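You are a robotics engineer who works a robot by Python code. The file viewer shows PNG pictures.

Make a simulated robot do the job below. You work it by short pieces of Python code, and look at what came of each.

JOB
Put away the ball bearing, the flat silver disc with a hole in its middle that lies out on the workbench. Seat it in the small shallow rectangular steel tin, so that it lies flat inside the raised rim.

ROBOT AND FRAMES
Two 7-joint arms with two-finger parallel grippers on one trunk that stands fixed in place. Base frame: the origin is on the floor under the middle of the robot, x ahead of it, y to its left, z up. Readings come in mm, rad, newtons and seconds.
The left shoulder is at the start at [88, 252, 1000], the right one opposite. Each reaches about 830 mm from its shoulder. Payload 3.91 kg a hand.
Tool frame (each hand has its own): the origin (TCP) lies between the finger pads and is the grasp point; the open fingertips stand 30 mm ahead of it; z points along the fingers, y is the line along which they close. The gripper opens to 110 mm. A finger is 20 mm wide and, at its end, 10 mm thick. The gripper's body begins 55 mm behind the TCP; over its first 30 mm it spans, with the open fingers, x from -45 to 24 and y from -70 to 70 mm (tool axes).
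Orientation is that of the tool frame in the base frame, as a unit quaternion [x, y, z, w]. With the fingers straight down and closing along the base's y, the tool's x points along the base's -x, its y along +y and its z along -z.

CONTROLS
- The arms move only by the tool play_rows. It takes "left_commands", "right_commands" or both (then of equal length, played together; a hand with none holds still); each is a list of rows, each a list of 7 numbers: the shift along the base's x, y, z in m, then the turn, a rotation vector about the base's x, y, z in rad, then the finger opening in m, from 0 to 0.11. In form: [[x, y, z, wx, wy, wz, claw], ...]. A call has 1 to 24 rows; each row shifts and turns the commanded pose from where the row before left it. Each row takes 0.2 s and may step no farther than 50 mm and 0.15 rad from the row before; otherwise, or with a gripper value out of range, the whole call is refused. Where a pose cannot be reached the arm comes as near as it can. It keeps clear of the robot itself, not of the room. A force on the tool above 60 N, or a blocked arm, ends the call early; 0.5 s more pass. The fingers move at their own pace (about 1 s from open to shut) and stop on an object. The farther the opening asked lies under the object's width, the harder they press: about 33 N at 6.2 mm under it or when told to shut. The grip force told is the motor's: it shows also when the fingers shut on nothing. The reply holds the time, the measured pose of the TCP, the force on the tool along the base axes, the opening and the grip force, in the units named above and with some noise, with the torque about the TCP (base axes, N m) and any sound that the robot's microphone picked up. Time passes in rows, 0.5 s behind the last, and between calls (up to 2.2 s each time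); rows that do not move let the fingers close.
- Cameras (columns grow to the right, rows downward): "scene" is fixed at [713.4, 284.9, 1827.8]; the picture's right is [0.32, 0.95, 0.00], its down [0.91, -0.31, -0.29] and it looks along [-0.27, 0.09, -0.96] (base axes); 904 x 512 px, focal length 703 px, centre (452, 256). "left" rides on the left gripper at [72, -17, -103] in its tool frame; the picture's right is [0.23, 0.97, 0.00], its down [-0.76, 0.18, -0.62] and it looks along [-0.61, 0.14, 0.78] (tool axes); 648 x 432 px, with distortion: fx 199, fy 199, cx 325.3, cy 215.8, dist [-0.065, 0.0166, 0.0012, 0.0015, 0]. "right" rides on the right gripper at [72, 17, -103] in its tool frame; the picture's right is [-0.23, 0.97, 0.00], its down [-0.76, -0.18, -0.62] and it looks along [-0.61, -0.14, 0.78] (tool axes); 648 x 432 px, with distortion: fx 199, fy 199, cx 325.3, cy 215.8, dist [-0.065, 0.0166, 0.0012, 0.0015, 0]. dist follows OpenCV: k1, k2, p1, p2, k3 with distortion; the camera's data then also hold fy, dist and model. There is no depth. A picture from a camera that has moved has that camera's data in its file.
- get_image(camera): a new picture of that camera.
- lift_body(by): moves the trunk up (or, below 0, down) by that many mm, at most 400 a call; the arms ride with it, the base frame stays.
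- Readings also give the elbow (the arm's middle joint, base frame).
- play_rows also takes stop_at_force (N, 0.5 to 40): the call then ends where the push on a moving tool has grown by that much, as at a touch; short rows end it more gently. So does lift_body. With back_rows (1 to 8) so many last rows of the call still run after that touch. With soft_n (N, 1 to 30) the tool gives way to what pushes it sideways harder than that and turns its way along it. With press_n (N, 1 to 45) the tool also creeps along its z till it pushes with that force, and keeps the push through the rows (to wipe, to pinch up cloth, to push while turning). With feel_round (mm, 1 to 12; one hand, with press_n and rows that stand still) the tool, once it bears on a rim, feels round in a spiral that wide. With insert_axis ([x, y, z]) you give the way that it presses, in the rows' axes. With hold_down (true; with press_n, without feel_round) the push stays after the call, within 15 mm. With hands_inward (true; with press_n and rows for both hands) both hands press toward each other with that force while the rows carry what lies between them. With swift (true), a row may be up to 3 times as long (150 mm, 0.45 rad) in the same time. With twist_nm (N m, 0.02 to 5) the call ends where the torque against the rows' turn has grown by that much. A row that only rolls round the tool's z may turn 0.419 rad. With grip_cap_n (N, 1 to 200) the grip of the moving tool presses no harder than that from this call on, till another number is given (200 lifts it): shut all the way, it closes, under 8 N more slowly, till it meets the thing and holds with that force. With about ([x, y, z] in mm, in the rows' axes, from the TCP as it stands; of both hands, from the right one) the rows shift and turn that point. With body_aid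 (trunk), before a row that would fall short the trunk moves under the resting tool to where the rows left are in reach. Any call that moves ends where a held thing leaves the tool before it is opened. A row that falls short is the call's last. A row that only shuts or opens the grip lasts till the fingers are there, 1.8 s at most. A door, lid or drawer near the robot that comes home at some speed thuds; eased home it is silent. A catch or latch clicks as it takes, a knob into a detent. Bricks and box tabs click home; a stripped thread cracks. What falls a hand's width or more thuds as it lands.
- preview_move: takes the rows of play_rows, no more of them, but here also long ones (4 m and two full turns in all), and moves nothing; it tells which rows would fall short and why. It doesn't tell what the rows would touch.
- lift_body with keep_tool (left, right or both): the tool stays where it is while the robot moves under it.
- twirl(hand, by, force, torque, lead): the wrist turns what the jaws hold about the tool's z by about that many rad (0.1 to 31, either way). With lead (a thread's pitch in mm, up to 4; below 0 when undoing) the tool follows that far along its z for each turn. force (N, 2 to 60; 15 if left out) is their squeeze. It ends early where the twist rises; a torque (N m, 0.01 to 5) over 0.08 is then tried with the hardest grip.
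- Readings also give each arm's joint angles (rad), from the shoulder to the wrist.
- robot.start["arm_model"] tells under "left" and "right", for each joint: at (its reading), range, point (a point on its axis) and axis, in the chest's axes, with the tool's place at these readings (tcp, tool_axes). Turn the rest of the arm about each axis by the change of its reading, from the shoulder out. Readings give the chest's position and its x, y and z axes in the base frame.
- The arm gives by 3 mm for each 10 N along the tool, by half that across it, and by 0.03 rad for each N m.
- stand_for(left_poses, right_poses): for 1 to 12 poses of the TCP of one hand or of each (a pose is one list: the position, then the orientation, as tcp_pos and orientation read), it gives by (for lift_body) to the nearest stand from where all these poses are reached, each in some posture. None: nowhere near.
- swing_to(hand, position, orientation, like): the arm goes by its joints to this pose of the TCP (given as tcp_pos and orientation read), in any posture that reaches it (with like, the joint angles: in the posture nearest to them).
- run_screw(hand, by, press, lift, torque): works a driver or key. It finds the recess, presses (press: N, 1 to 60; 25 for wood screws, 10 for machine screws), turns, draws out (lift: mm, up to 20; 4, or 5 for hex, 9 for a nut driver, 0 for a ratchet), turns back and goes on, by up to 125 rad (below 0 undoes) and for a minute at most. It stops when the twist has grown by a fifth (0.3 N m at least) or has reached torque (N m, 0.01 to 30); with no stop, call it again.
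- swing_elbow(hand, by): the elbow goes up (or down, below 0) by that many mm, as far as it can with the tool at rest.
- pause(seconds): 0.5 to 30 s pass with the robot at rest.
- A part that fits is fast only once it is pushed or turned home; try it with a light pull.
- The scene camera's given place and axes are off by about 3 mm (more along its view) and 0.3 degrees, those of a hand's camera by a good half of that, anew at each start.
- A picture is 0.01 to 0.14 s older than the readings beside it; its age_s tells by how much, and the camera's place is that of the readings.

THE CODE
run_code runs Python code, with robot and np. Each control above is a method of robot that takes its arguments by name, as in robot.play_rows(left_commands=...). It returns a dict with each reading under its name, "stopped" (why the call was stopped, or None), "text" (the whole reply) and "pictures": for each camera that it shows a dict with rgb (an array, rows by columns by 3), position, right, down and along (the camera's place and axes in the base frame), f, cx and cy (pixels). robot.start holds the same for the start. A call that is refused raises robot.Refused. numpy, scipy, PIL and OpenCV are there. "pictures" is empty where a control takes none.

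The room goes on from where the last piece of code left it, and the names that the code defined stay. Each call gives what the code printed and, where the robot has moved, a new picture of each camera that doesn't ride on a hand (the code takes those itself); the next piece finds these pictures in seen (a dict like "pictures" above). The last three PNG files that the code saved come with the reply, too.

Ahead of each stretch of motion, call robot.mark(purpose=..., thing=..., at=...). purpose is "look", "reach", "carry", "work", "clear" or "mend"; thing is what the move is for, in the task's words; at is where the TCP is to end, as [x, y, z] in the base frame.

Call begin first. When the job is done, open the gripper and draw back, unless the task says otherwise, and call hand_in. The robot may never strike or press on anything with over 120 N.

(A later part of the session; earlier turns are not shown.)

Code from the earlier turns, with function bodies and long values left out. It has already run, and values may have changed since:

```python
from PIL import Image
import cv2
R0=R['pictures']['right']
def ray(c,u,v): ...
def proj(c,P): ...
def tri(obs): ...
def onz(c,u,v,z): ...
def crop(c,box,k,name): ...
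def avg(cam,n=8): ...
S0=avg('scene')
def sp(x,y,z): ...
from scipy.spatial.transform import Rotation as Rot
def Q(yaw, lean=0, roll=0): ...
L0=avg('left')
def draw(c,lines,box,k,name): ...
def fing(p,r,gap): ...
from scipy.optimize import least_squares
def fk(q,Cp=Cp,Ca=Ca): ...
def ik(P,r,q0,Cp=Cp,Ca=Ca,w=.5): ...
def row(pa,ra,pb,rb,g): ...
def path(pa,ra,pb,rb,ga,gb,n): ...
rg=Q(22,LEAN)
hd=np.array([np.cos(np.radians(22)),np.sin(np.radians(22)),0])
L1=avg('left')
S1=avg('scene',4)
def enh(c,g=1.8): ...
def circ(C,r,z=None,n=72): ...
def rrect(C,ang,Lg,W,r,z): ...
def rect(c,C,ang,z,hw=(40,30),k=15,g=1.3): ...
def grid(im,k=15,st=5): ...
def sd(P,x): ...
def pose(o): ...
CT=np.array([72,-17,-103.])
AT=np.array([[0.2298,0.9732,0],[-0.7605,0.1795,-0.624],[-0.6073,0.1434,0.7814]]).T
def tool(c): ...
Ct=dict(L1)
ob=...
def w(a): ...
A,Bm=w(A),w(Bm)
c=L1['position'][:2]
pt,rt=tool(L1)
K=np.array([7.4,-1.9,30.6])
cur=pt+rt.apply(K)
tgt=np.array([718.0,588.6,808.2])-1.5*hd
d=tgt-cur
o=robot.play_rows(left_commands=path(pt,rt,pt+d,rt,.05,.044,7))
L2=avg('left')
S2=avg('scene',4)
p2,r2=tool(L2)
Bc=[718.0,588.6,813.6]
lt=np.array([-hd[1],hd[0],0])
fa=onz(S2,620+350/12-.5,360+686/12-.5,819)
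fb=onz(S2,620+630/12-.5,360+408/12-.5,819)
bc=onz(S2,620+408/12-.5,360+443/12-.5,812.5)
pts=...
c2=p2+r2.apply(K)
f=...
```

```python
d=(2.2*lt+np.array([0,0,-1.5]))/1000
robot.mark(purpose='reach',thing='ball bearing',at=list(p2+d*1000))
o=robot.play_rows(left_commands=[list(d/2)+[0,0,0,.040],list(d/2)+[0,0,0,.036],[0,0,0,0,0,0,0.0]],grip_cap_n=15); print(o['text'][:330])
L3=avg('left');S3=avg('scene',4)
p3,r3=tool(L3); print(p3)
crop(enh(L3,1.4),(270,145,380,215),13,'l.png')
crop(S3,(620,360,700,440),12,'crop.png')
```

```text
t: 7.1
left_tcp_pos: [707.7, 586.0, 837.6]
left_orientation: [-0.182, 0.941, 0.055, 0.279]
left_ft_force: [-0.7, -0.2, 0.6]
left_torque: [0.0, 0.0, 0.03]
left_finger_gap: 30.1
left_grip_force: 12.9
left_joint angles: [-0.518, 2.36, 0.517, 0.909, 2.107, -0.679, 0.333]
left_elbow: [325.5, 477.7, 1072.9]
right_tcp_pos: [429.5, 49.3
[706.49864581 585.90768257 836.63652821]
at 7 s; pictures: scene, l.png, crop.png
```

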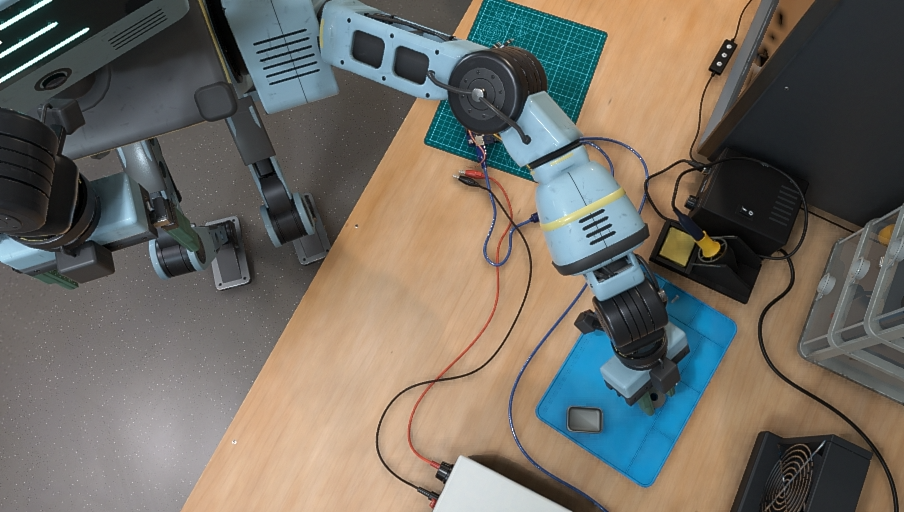

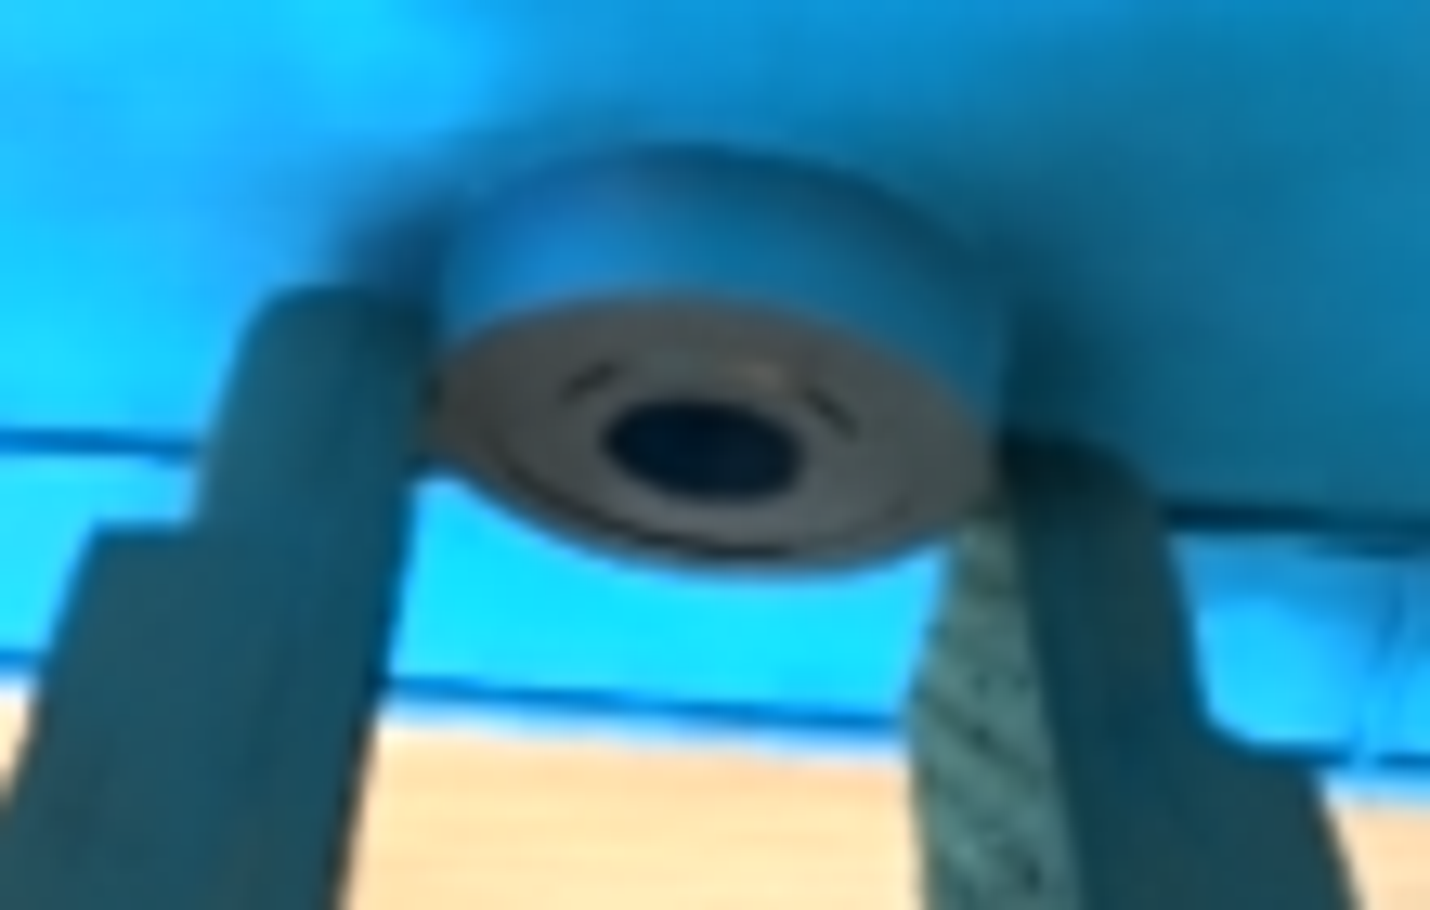

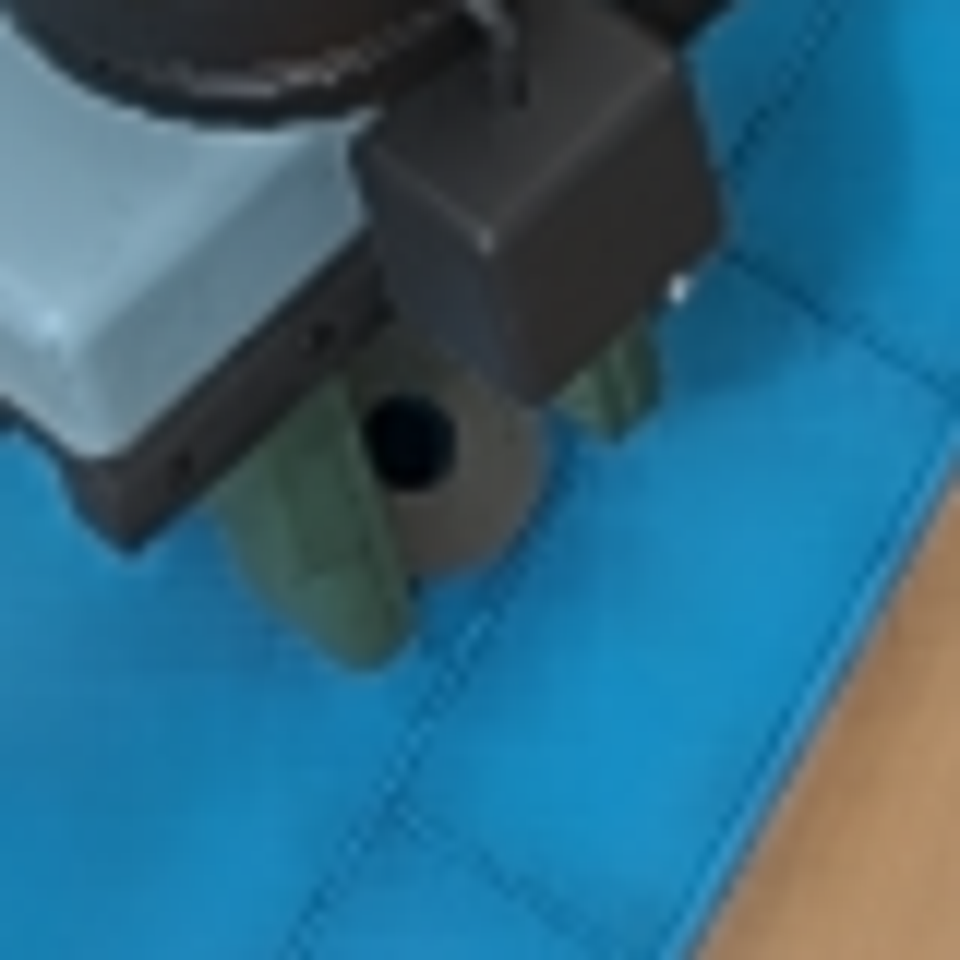

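```python
Gb=np.array([10,0,30.])+r3.inv().apply(2*hd+[0,0,1])
b0=p3+r3.apply(Gb); n=14; dyaw=np.radians(-44.2)
ss=lambda x:(lambda t:t*t*(3-2*t))(np.clip(x,0,1))
Ps=[];Rs=[]
for i in range(n+1):
    t=i/n; h=ss((t-.14)/.78); z=38*ss(t/.42)-16.5*ss((t-.58)/.42)
    r=Rot.from_euler('z',dyaw*h)*r3; Ps.append(b0+np.array([-2.5*h,-105.3*h,z])-r.apply(Gb));Rs.append(r)
rows=[row(Ps[i],Rs[i],Ps[i+1],Rs[i+1],0.0) for i in range(n)]
print(robot.preview_move(left_commands=rows)['text'],Ps[-1])
robot.mark(purpose='carry',thing='ball bearing into the steel tin',at=list(Ps[-1]-[0,0,10]))
o=robot.play_rows(left_commands=rows); print(o['text'][:330],o['stopped'])
L4=avg('left');S4=avg('scene',6)
p4,r4=tool(L4); print(p4)
crop(enh(L4,1.4),(265,115,385,205),12,'l.png')
crop(S4,(545,380,625,460),12,'crop.png')
```

```text
every row is in reach [703.93001343 488.06310334 858.13652821]
t: 10.2
left_tcp_pos: [703.5, 487.7, 855.8]
left_orientation: [0.185, 0.941, -0.055, 0.277]
left_ft_force: [-0.3, 0.6, -0.4]
left_torque: [0.01, -0.01, 0.02]
left_finger_gap: 30.1
left_grip_force: 13.2
left_joint angles: [-0.571, 2.25, 0.869, 1.005, 2.274, -0.855, -0.529]
left_elbow: [303.9, 497.3, 1064.5]
right_tcp_pos: [429.6, None
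[702.82468959 488.28906141 856.2430101 ]
at 10 s; pictures: scene, l.png, crop.png
```

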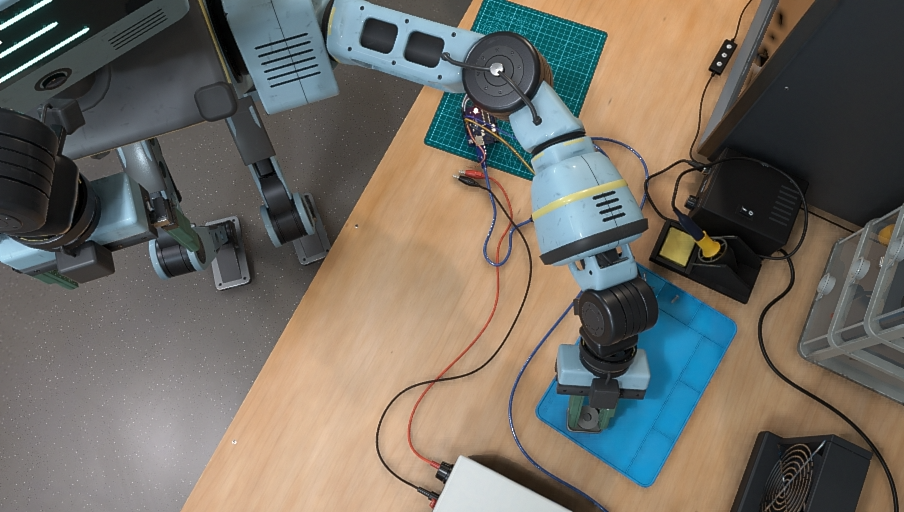

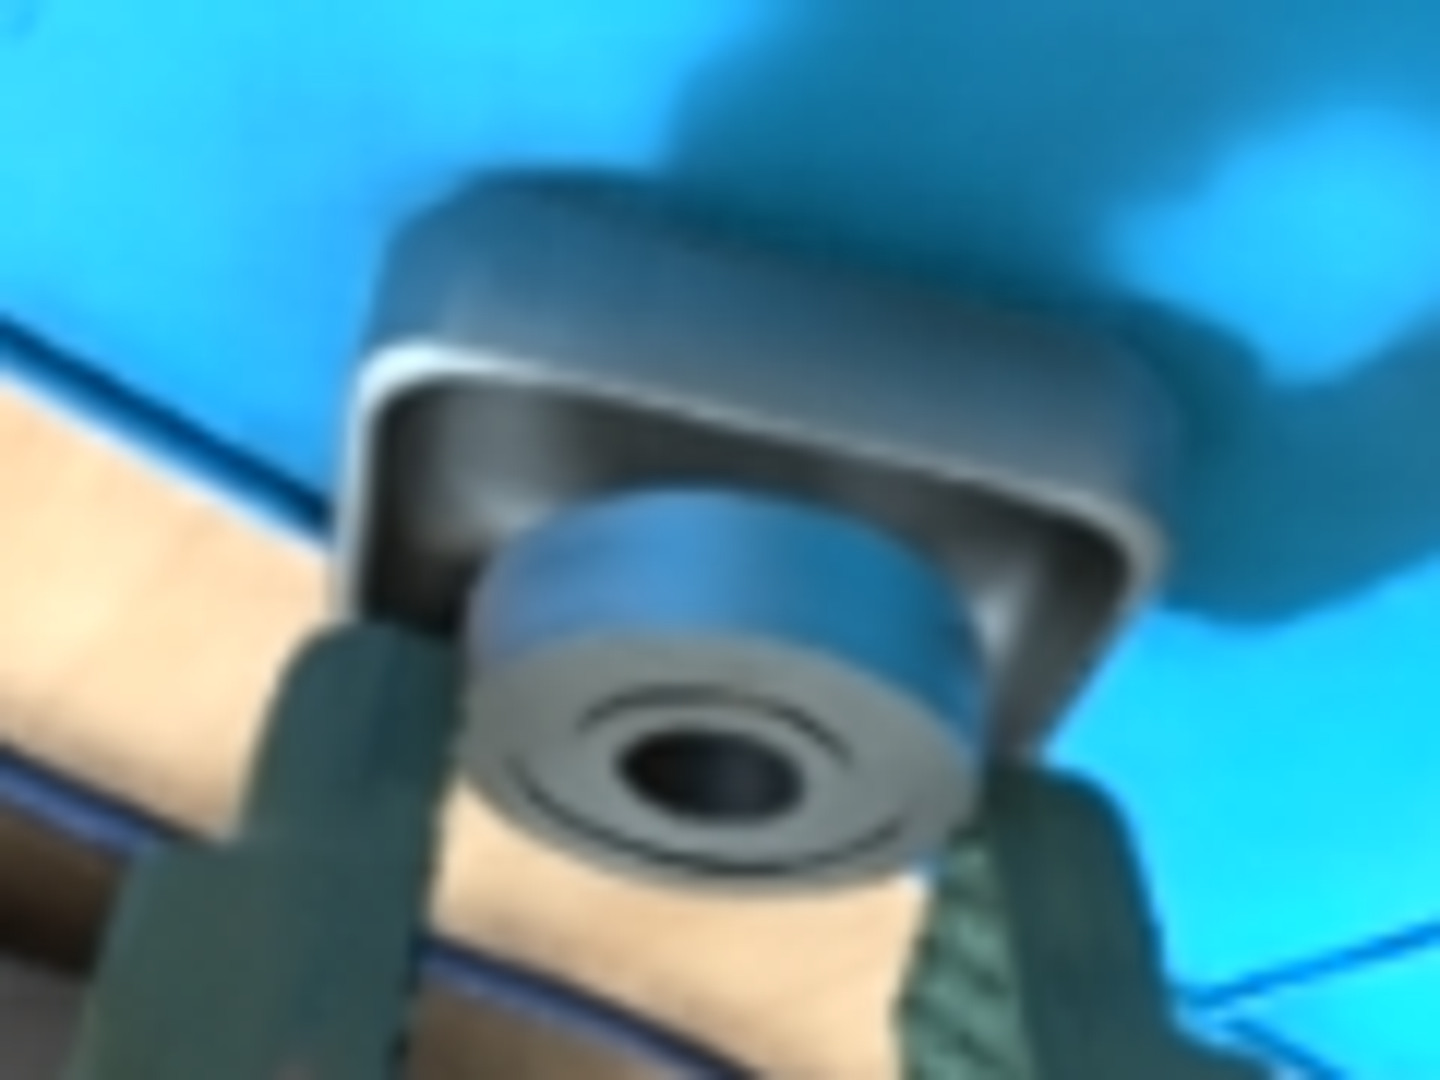

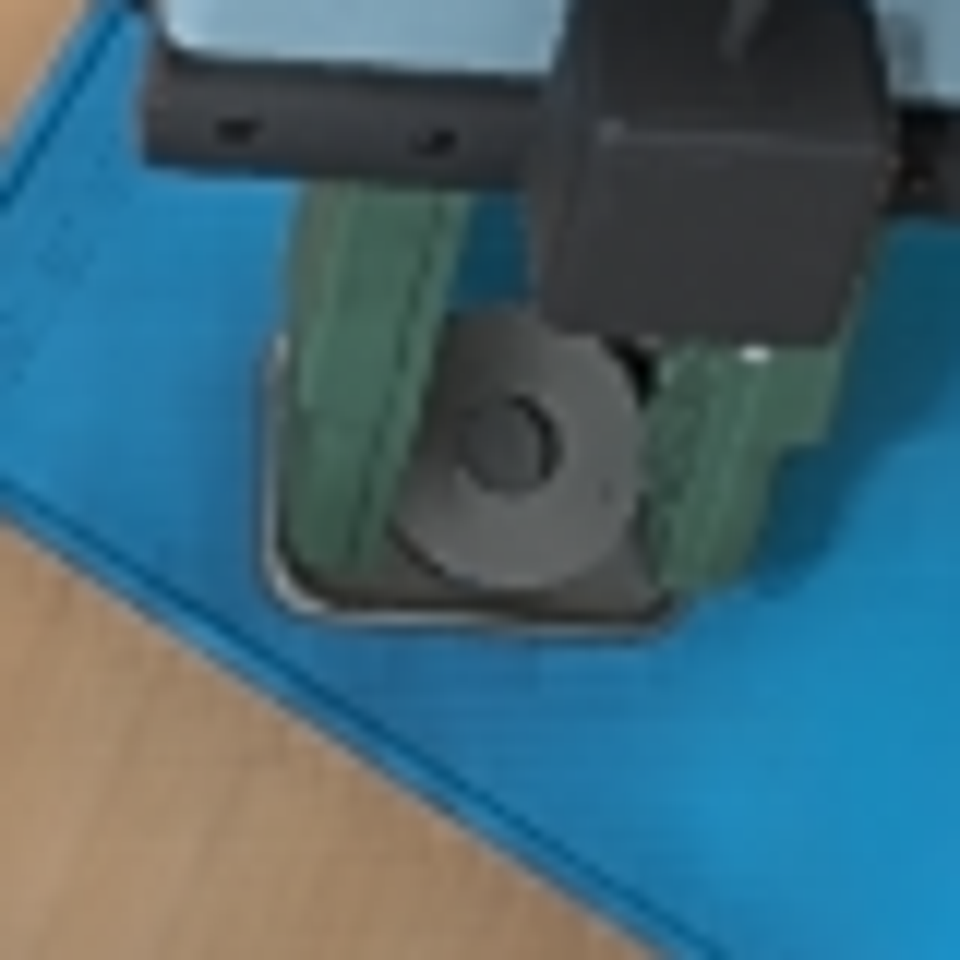

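```python
from scipy.ndimage import map_coordinates
a=np.radians(-22.2); h2=np.array([np.cos(a),np.sin(a),0]); l2=np.array([-h2[1],h2[0],0])
def samp(c,P,w=(.3,.59,.11)):
    uv=proj(c,P); return map_coordinates(c['f32']@np.array(w),[uv[:,1],uv[:,0]],order=3)
# tin rim in the scene picture
T=np.array([713.8,480.7,818.]); t=np.arange(-3,3.01,.05)
def peak(c,C,n,tg,off,span):
    v=np.mean([samp(c,C+np.outer(off+t,n)+s*tg) for s in span],0); return off+t[v.argmax()]
for c in (S0,S4):
    print([round(peak(c,T,n,tg,off,np.linspace(-sp_,sp_,21)),2) for n,tg,off,sp_ in((h2,l2,17,16),(-h2,l2,17,16),(l2,h2,24,8),(-l2,h2,24,8))])
zb=812.6+20
e=onz(S4,545+507/12-.5,380+447/12-.5,zb)-T; print('scene: along',e@h2,'left',e@l2)
u=lambda p:np.array(p)/12-.5+[265,115]
pts=u([(470,700),(520,655),(600,635),(680,634),(780,650),(880,695),(960,770),(940,838),(860,880),(760,893),(640,877),(540,832),(480,780)])
cz=(p4+r4.apply(K))[2]
for z in (cz+4.5,cz+5.5,cz+6.5):
    P=np.array([onz(L4,*p,z) for p in pts]); f=least_squares(lambda x:np.hypot(P[:,0]-x[0],P[:,1]-x[1])-x[2],[716,487,16]); C=np.r_[f.x[:2],z]
    print('bearing',z.round(1),f.x[2].round(2),((C-T)@h2).round(1),((C-T)@l2).round(1),f.fun.std().round(2))
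tp=u([(343,590),(352,480),(365,405),(395,370),(450,360),(540,375),(700,410),(850,445),(1000,482),(1090,505),(1140,550),(1130,605),(1085,675),(1045,740)])
for z in (816,817,818,819,820):
    P=np.array([onz(L4,*p,z) for p in tp]); sc=(L4['position'][2]-z)
    f=least_squares(lambda x:np.r_[sd(P,x),5*(x[4]-x[3]*.702)],[714,481,68,50,35,5]); C=np.r_[f.x[:2],z]
    print('tin',z,f.x[2:].round(1),((C-T)@h2).round(1),((C-T)@l2).round(1),f.fun.std().round(2))
Image.fromarray(grid(rect(S4,T,67.8,zb,g=1.8))).save('crop.png')
```

```text
[np.float64(16.95), np.float64(17.65), np.float64(24.5), np.float64(24.4)]
[np.float64(17.0), np.float64(14.0), np.float64(27.0), np.float64(24.45)]
scene: along -2.2177069162574017 left 0.4622339293277199
bearing 831.0 15.23 -1.4 0.6 0.22
bearing 832.0 15.02 -3.1 0.4 0.21
bearing 833.0 14.81 -4.9 0.2 0.21
tin 816 [67.5 48.8 34.3  7.7] 1.3 0.3 0.08
tin 817 [67.5 48.3 33.9  7.7] -0.2 0.2 0.08
tin 818 [67.5 47.7 33.5  7.6] -1.6 -0.0 0.08
tin 819 [67.5 47.2 33.1  7.5] -3.1 -0.2 0.08
tin 820 [67.5 46.6 32.7  7.4] -4.6 -0.3 0.08
at 10 s; pictures: crop.png
```

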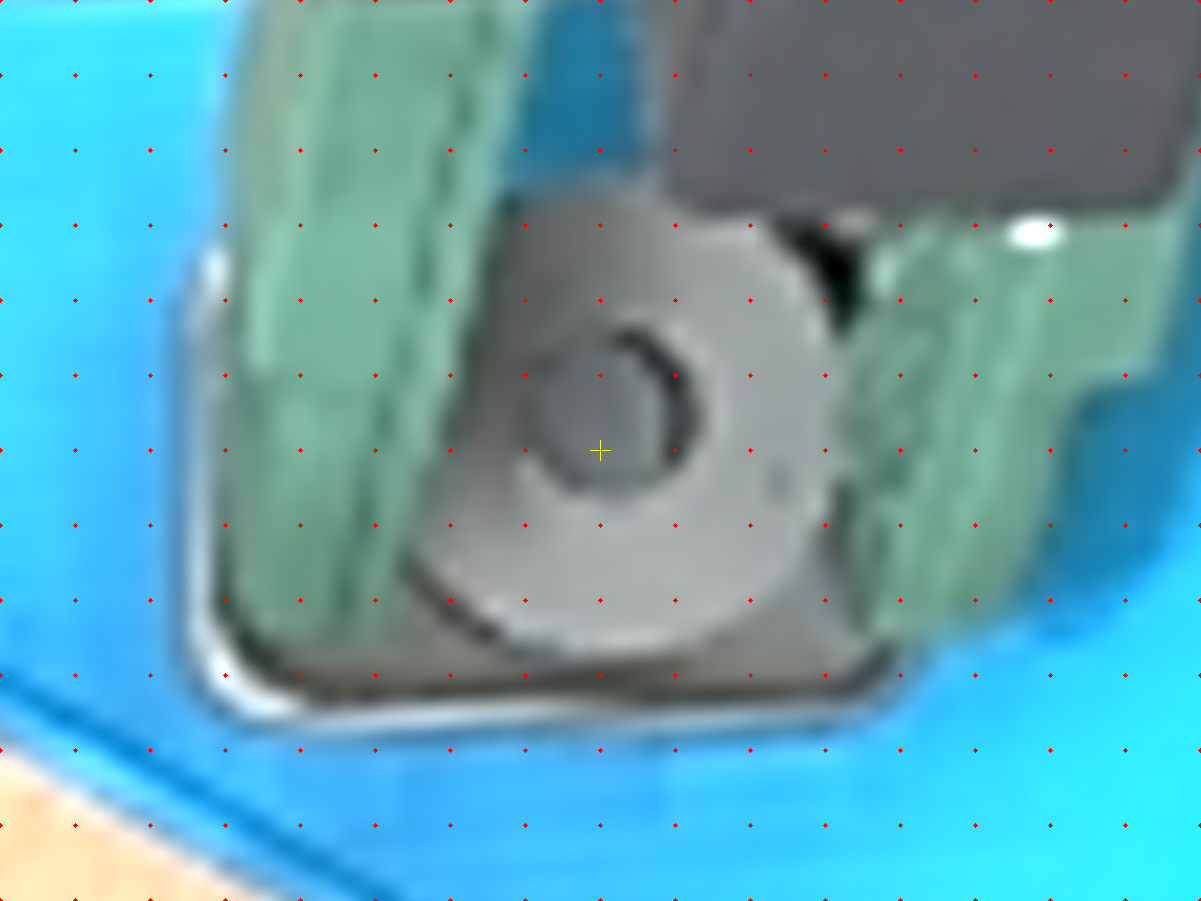

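```python
d=(1.8*h2-0.5*l2+np.array([0,0,-3.5]))/1000
o=robot.play_rows(left_commands=[list(d/2)+[0,0,0,0.0]]*2,stop_at_force=4); print(o['text'][:330],o['stopped'])
def look():
    Lc=avg('left',6);Sc=avg('scene',6); p,r=tool(Lc); print(p,'moved',((p-p4)@h2).round(1),((p-p4)@l2).round(1),(p-p4)[2].round(1))
    crop(enh(Lc,1.4),(265,115,385,205),12,'l.png')
    Image.fromarray(grid(rect(Sc,T,67.8,zb+(p-p4)[2],g=1.8))).save('crop.png')
    return Lc,Sc
L5,S5=look()
```

```text
t: 11.0
left_tcp_pos: [705.9, 485.8, 854.1]
left_orientation: [0.185, 0.941, -0.055, 0.277]
left_ft_force: [0.7, -0.2, -0.3]
left_torque: [0.02, -0.02, -0.02]
left_finger_gap: 30.1
left_grip_force: 13.5
left_joint angles: [-0.576, 2.255, 0.869, 1.005, 2.274, -0.85, -0.525]
left_elbow: [309.0, 497.7, 1066.4]
right_tcp_pos: [429.6 None
[704.05953604 486.55762252 855.3841613 ] moved 1.8 -1.1 -0.9
at 11 s; pictures: scene, l.png, crop.png
```

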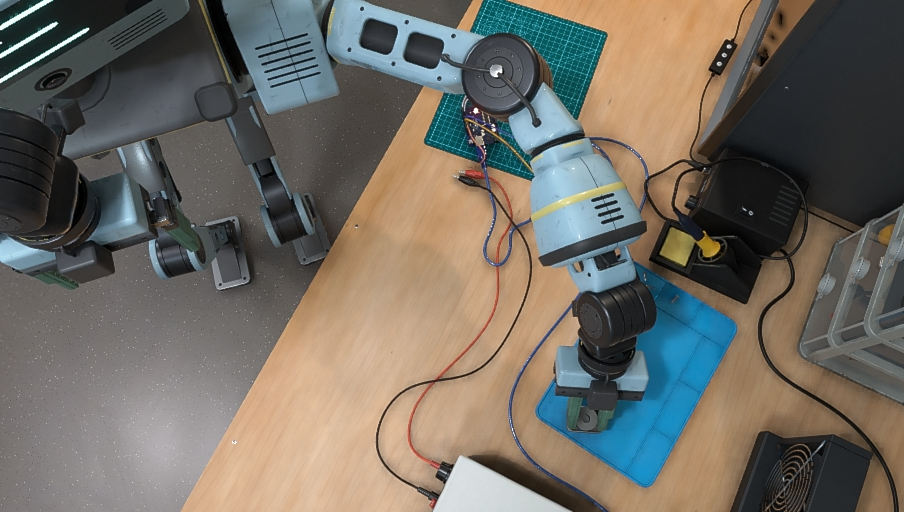

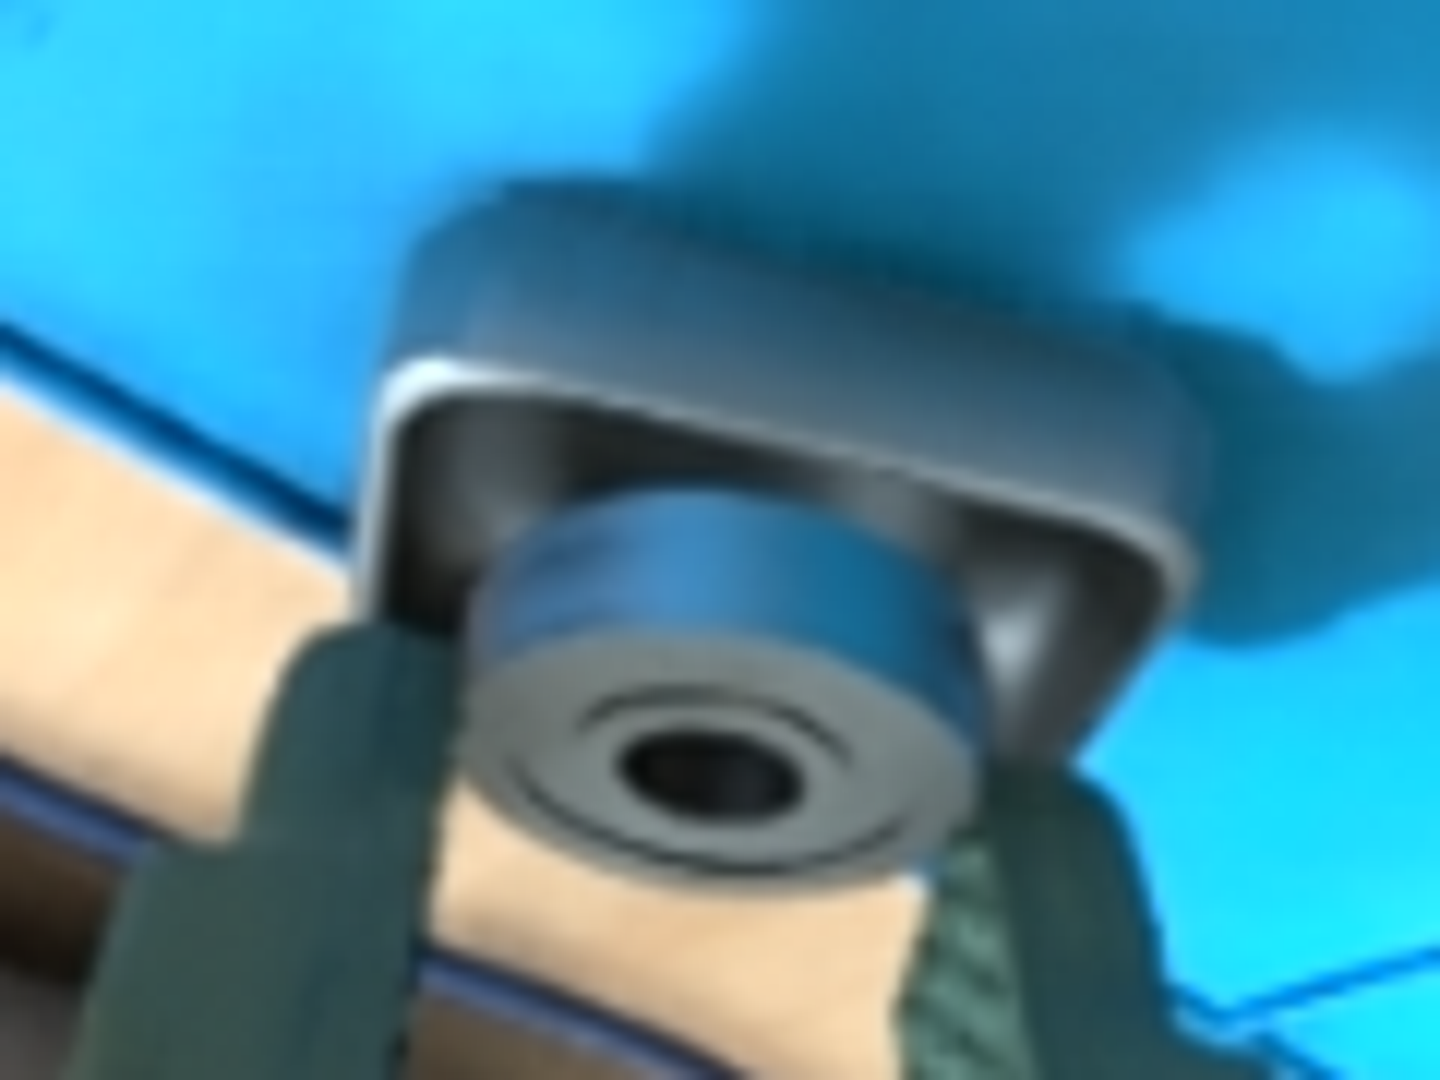

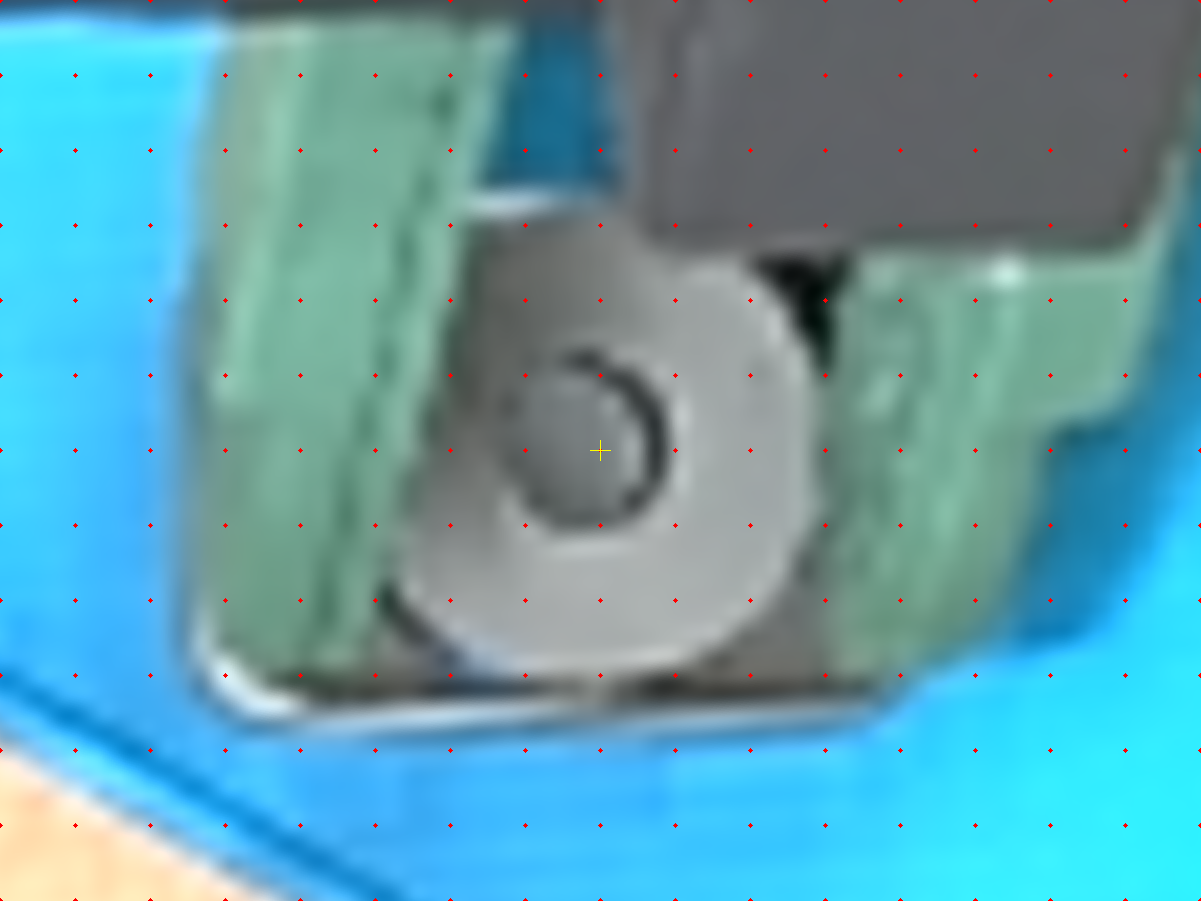

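```python
d=(0.5*l2+np.array([0,0,-7.]))/1000
o=robot.play_rows(left_commands=[list(d/6)+[0,0,0,0.0]]*6,stop_at_force=2.5); print(o['text'][:420],o['stopped'])
L6,S6=look()
```

```text
t: 12.8
left_tcp_pos: [706.2, 488.1, 849.3]
left_orientation: [0.185, 0.941, -0.055, 0.277]
left_ft_force: [0.3, 0.0, -0.7]
left_torque: [-0.03, 0.0, -0.02]
left_finger_gap: 28.6
left_grip_force: 12.6
left_joint angles: [-0.59, 2.255, 0.876, 0.995, 2.281, -0.846, -0.538]
left_elbow: [304.9, 495.5, 1059.8]
right_tcp_pos: [429.5, 49.2, 1188.6]
right_orientation: [-0.001, 1.0, 0.0, 0.0]
right_ft_force: [-0.3, -0.1, -0.3 stopped in row 6 (left hand): the force on the tool changed by as much as was asked; the commanded pose now lies on the row's line, as far along as the tool got
[704.14384216 488.9298586  849.42342621] moved 1.0 1.1 -6.8
at 13 s; pictures: scene, l.png, crop.png
```

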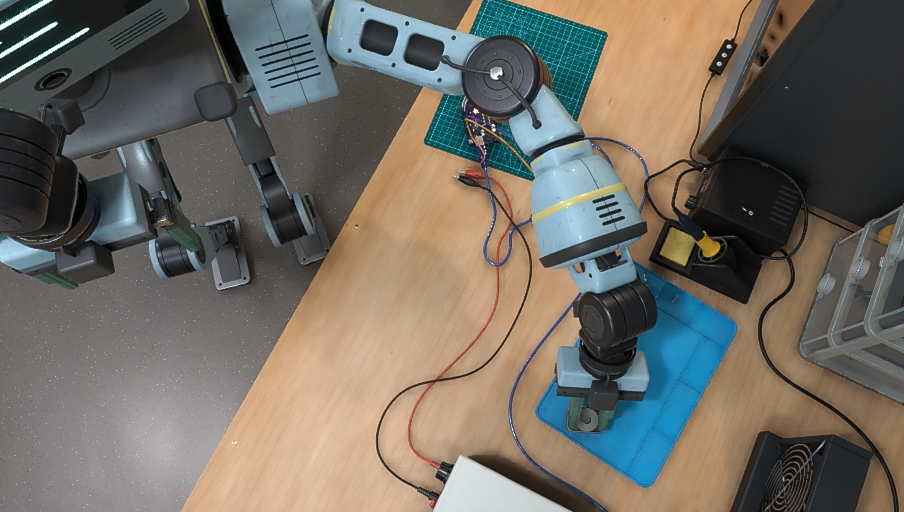

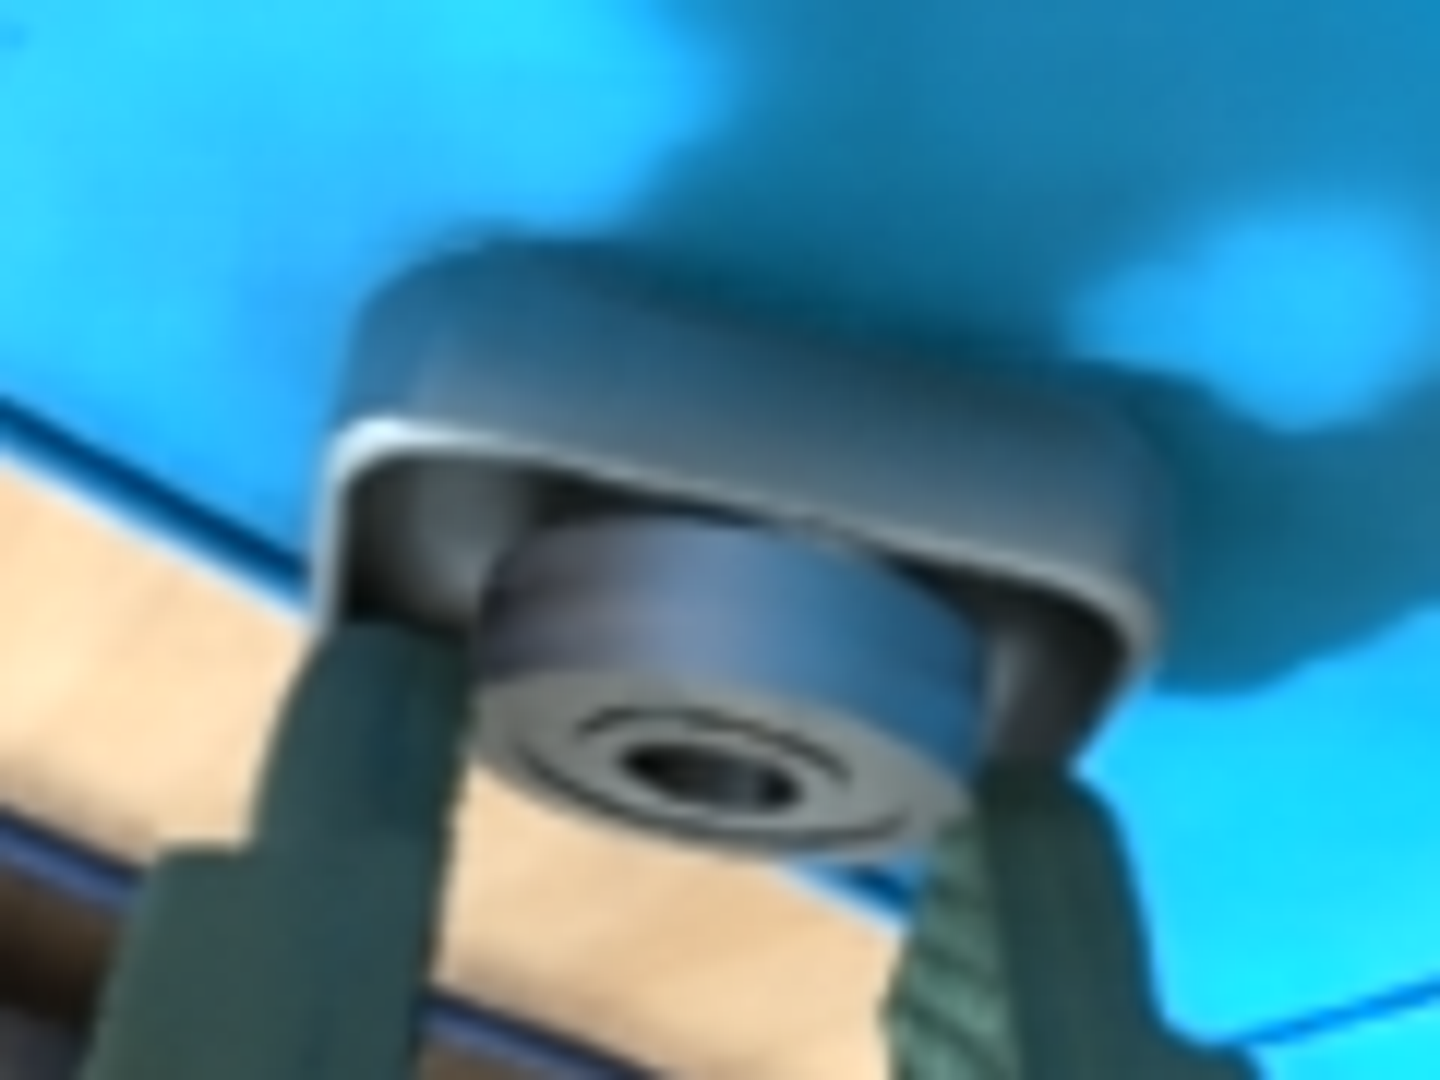

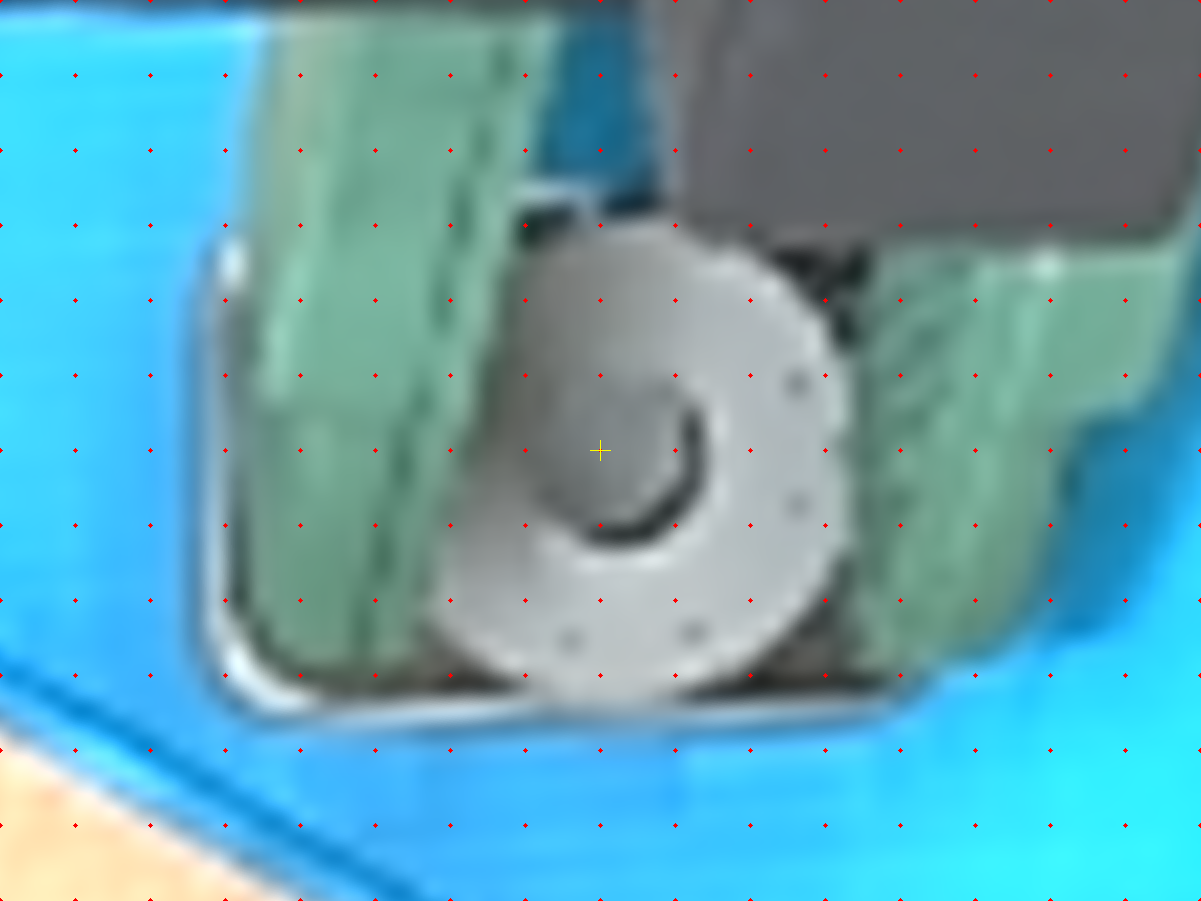

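```python
def ring(x,r,dz=0,n=180):
    R_=Rot.from_rotvec(l2*x[3])*Rot.from_rotvec(h2*x[4]); a=np.linspace(0,2*np.pi,n+1)
    return T+x[0]*h2+x[1]*l2+[0,0,x[2]]+R_.apply(np.outer(r*np.cos(a),h2)+np.outer(r*np.sin(a),l2)+[0,0,dz])
def fitring(c,pts,r):
    def res(x):
        R_=Rot.from_rotvec(l2*x[3]); n=R_.apply([0,0,1]); C=T+x[0]*h2+x[1]*l2+[0,0,x[2]]
        uv=proj(c,ring(np.r_[x,0],r,n=720)).astype(np.float32)
        return [cv2.pointPolygonTest(uv,(float(p[0]),float(p[1])),True) for p in pts]
    f=least_squares(res,[-1,1,8,.1],diff_step=1e-2,x_scale=[1,1,1,.05]); return f.x,np.std(f.fun)
p6=u([(478,722),(505,685),(560,672),(640,671),(740,684),(840,718),(920,762),(966,810),(930,843),(860,856),(780,858),(680,845),(590,815),(520,775)])
x4,e4=fitring(L4,pts,15.4); x6,e6=fitring(L6,p6,15.4); print(x4,e4,x6,e6,np.degrees([x4[3],x6[3]]))
t6=u([(322,610),(326,540),(335,475),(365,443),(420,434),(520,448),(680,484),(850,523),(1000,560),(1080,582),(1135,620),(1125,680),(1085,740)])
for z in (815,816,817):
    P=np.array([onz(L6,*p,z) for p in t6]); f=least_squares(lambda x:np.r_[sd(P,x),5*(x[4]-x[3]*.702)],[714,481,68,50,35,5]); C=np.r_[f.x[:2],z]
    print('tin',z-818,f.x[2:].round(1),((C-T)@h2).round(1),((C-T)@l2).round(1),f.fun.std().round(2))
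pp,rr6=tool(L6); cc=pp+rr6.apply(K)-T; print('corner',cc@h2,cc@l2,cc[2])
draw(enh(L6,1.6),[(ring(np.r_[x6,0],15.4),(255,0,0)),(ring(np.r_[x6,0],15.4,-9.2),(255,255,0))],(285,135,370,195),17,'l.png')
print([round(peak(c,T,h2,l2,17,np.r_[np.linspace(-17,-9,9)]),2) for c in (S0,S6)])
```

```text
[-1.13860001e+00  6.74998437e-01  1.28135720e+01  1.06197854e-02] 0.18918869772674596 [2.09149757 2.50563921 4.64097005 0.18437579] 0.4097284873930233 [ 0.60846888 10.56395434]
tin -3 [67.1 49.3 34.6  7.7] 1.9 1.0 0.08
tin -2 [67.1 48.7 34.2  7.7] 0.3 0.8 0.08
tin -1 [67.1 48.1 33.8  7.6] -1.3 0.7 0.08
corner -1.6706360970259453 2.0030161043403245 1.7059874440117255
[np.float64(17.15), np.float64(17.2)]
at 13 s; pictures: l.png
```

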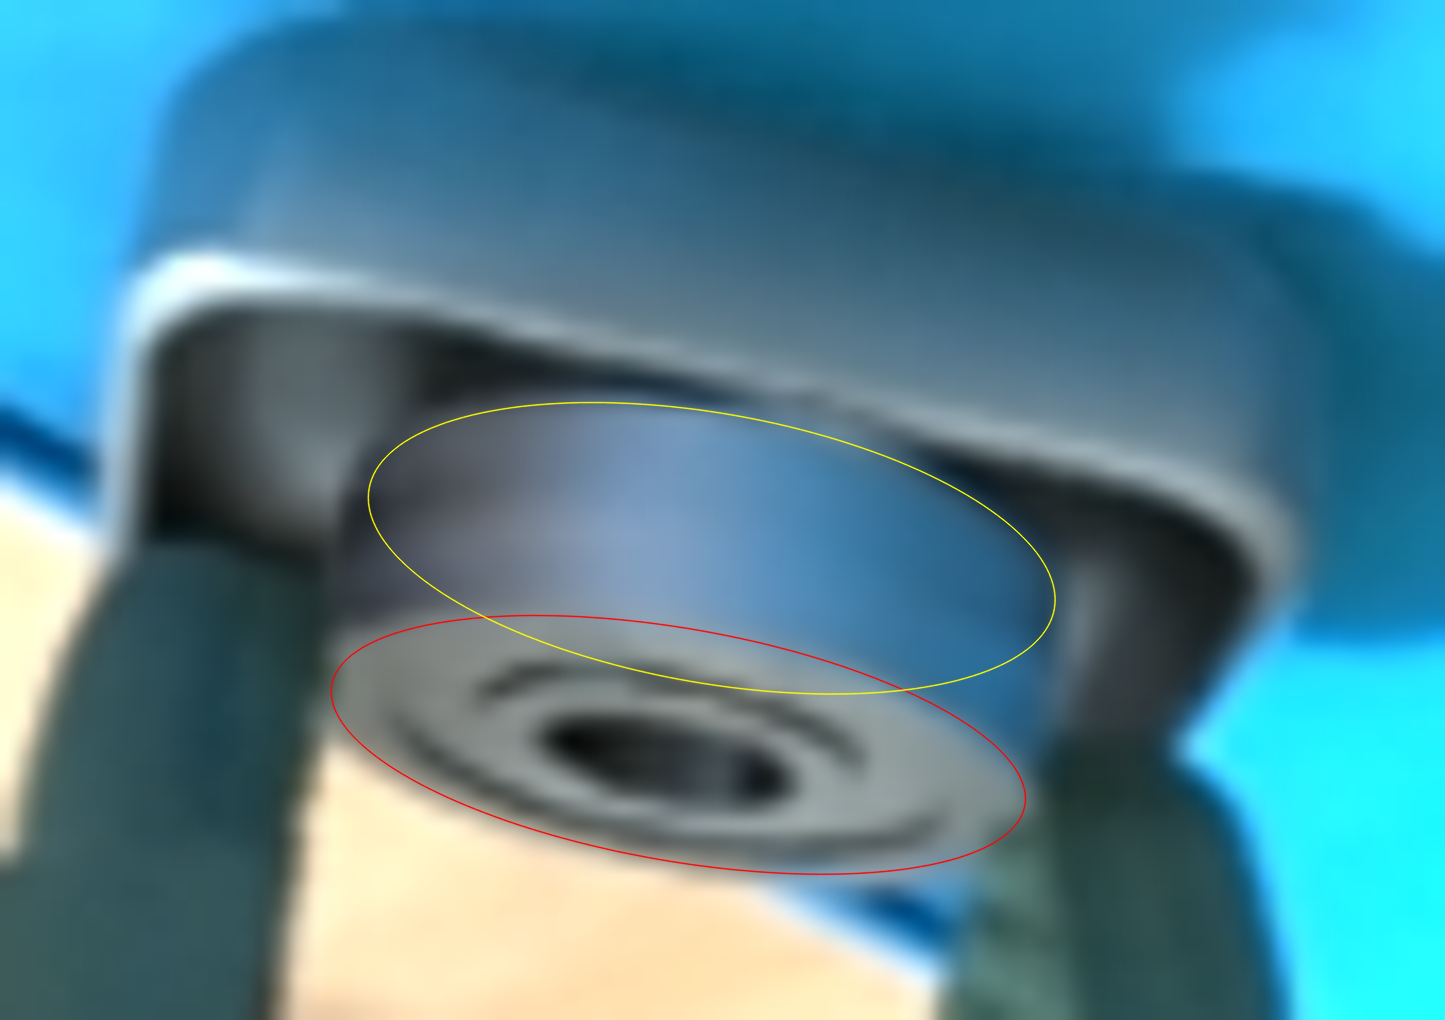

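```python
piv=rr6.apply([10,0,30.])+2*h2+np.array([0,0,-3.])
rows=[list(0.0005*h2)+[0,0,0,0.0],list(0.0005*h2-0.0003*l2)+[0,0,0,0.0]]+[list(-0.0001*l2+[0,0,-0.00025])+list(-l2*np.radians(10/6))+[0.0] for _ in range(6)]
robot.mark(purpose='work',thing='ball bearing, seating it in the steel tin',at=list(pp+[-5,2,-3]))
o=robot.play_rows(left_commands=rows,about=list(piv),stop_at_force=2.5); print(o['text'][:330],o['stopped'])
L7,S7=look()
Image.fromarray(grid(rect(S7,T,67.8,824.5,g=1.8))).save('crop.png')
```

```text
t: 14.7
left_tcp_pos: [701.5, 488.7, 845.3]
left_orientation: [0.178, 0.913, -0.068, 0.36]
left_ft_force: [-0.1, 0.4, 0.5]
left_torque: [-0.01, 0.02, 0.01]
left_finger_gap: 28.6
left_grip_force: 15.9
left_joint angles: [-0.606, 2.133, 0.922, 1.147, 2.281, -0.644, -0.578]
left_elbow: [281.3, 521.0, 1049.5]
right_tcp_pos: [429.5,  None
[700.06307107 490.25881635 844.90782868] moved -3.3 0.8 -11.3
at 15 s; pictures: scene, l.png, crop.png
```

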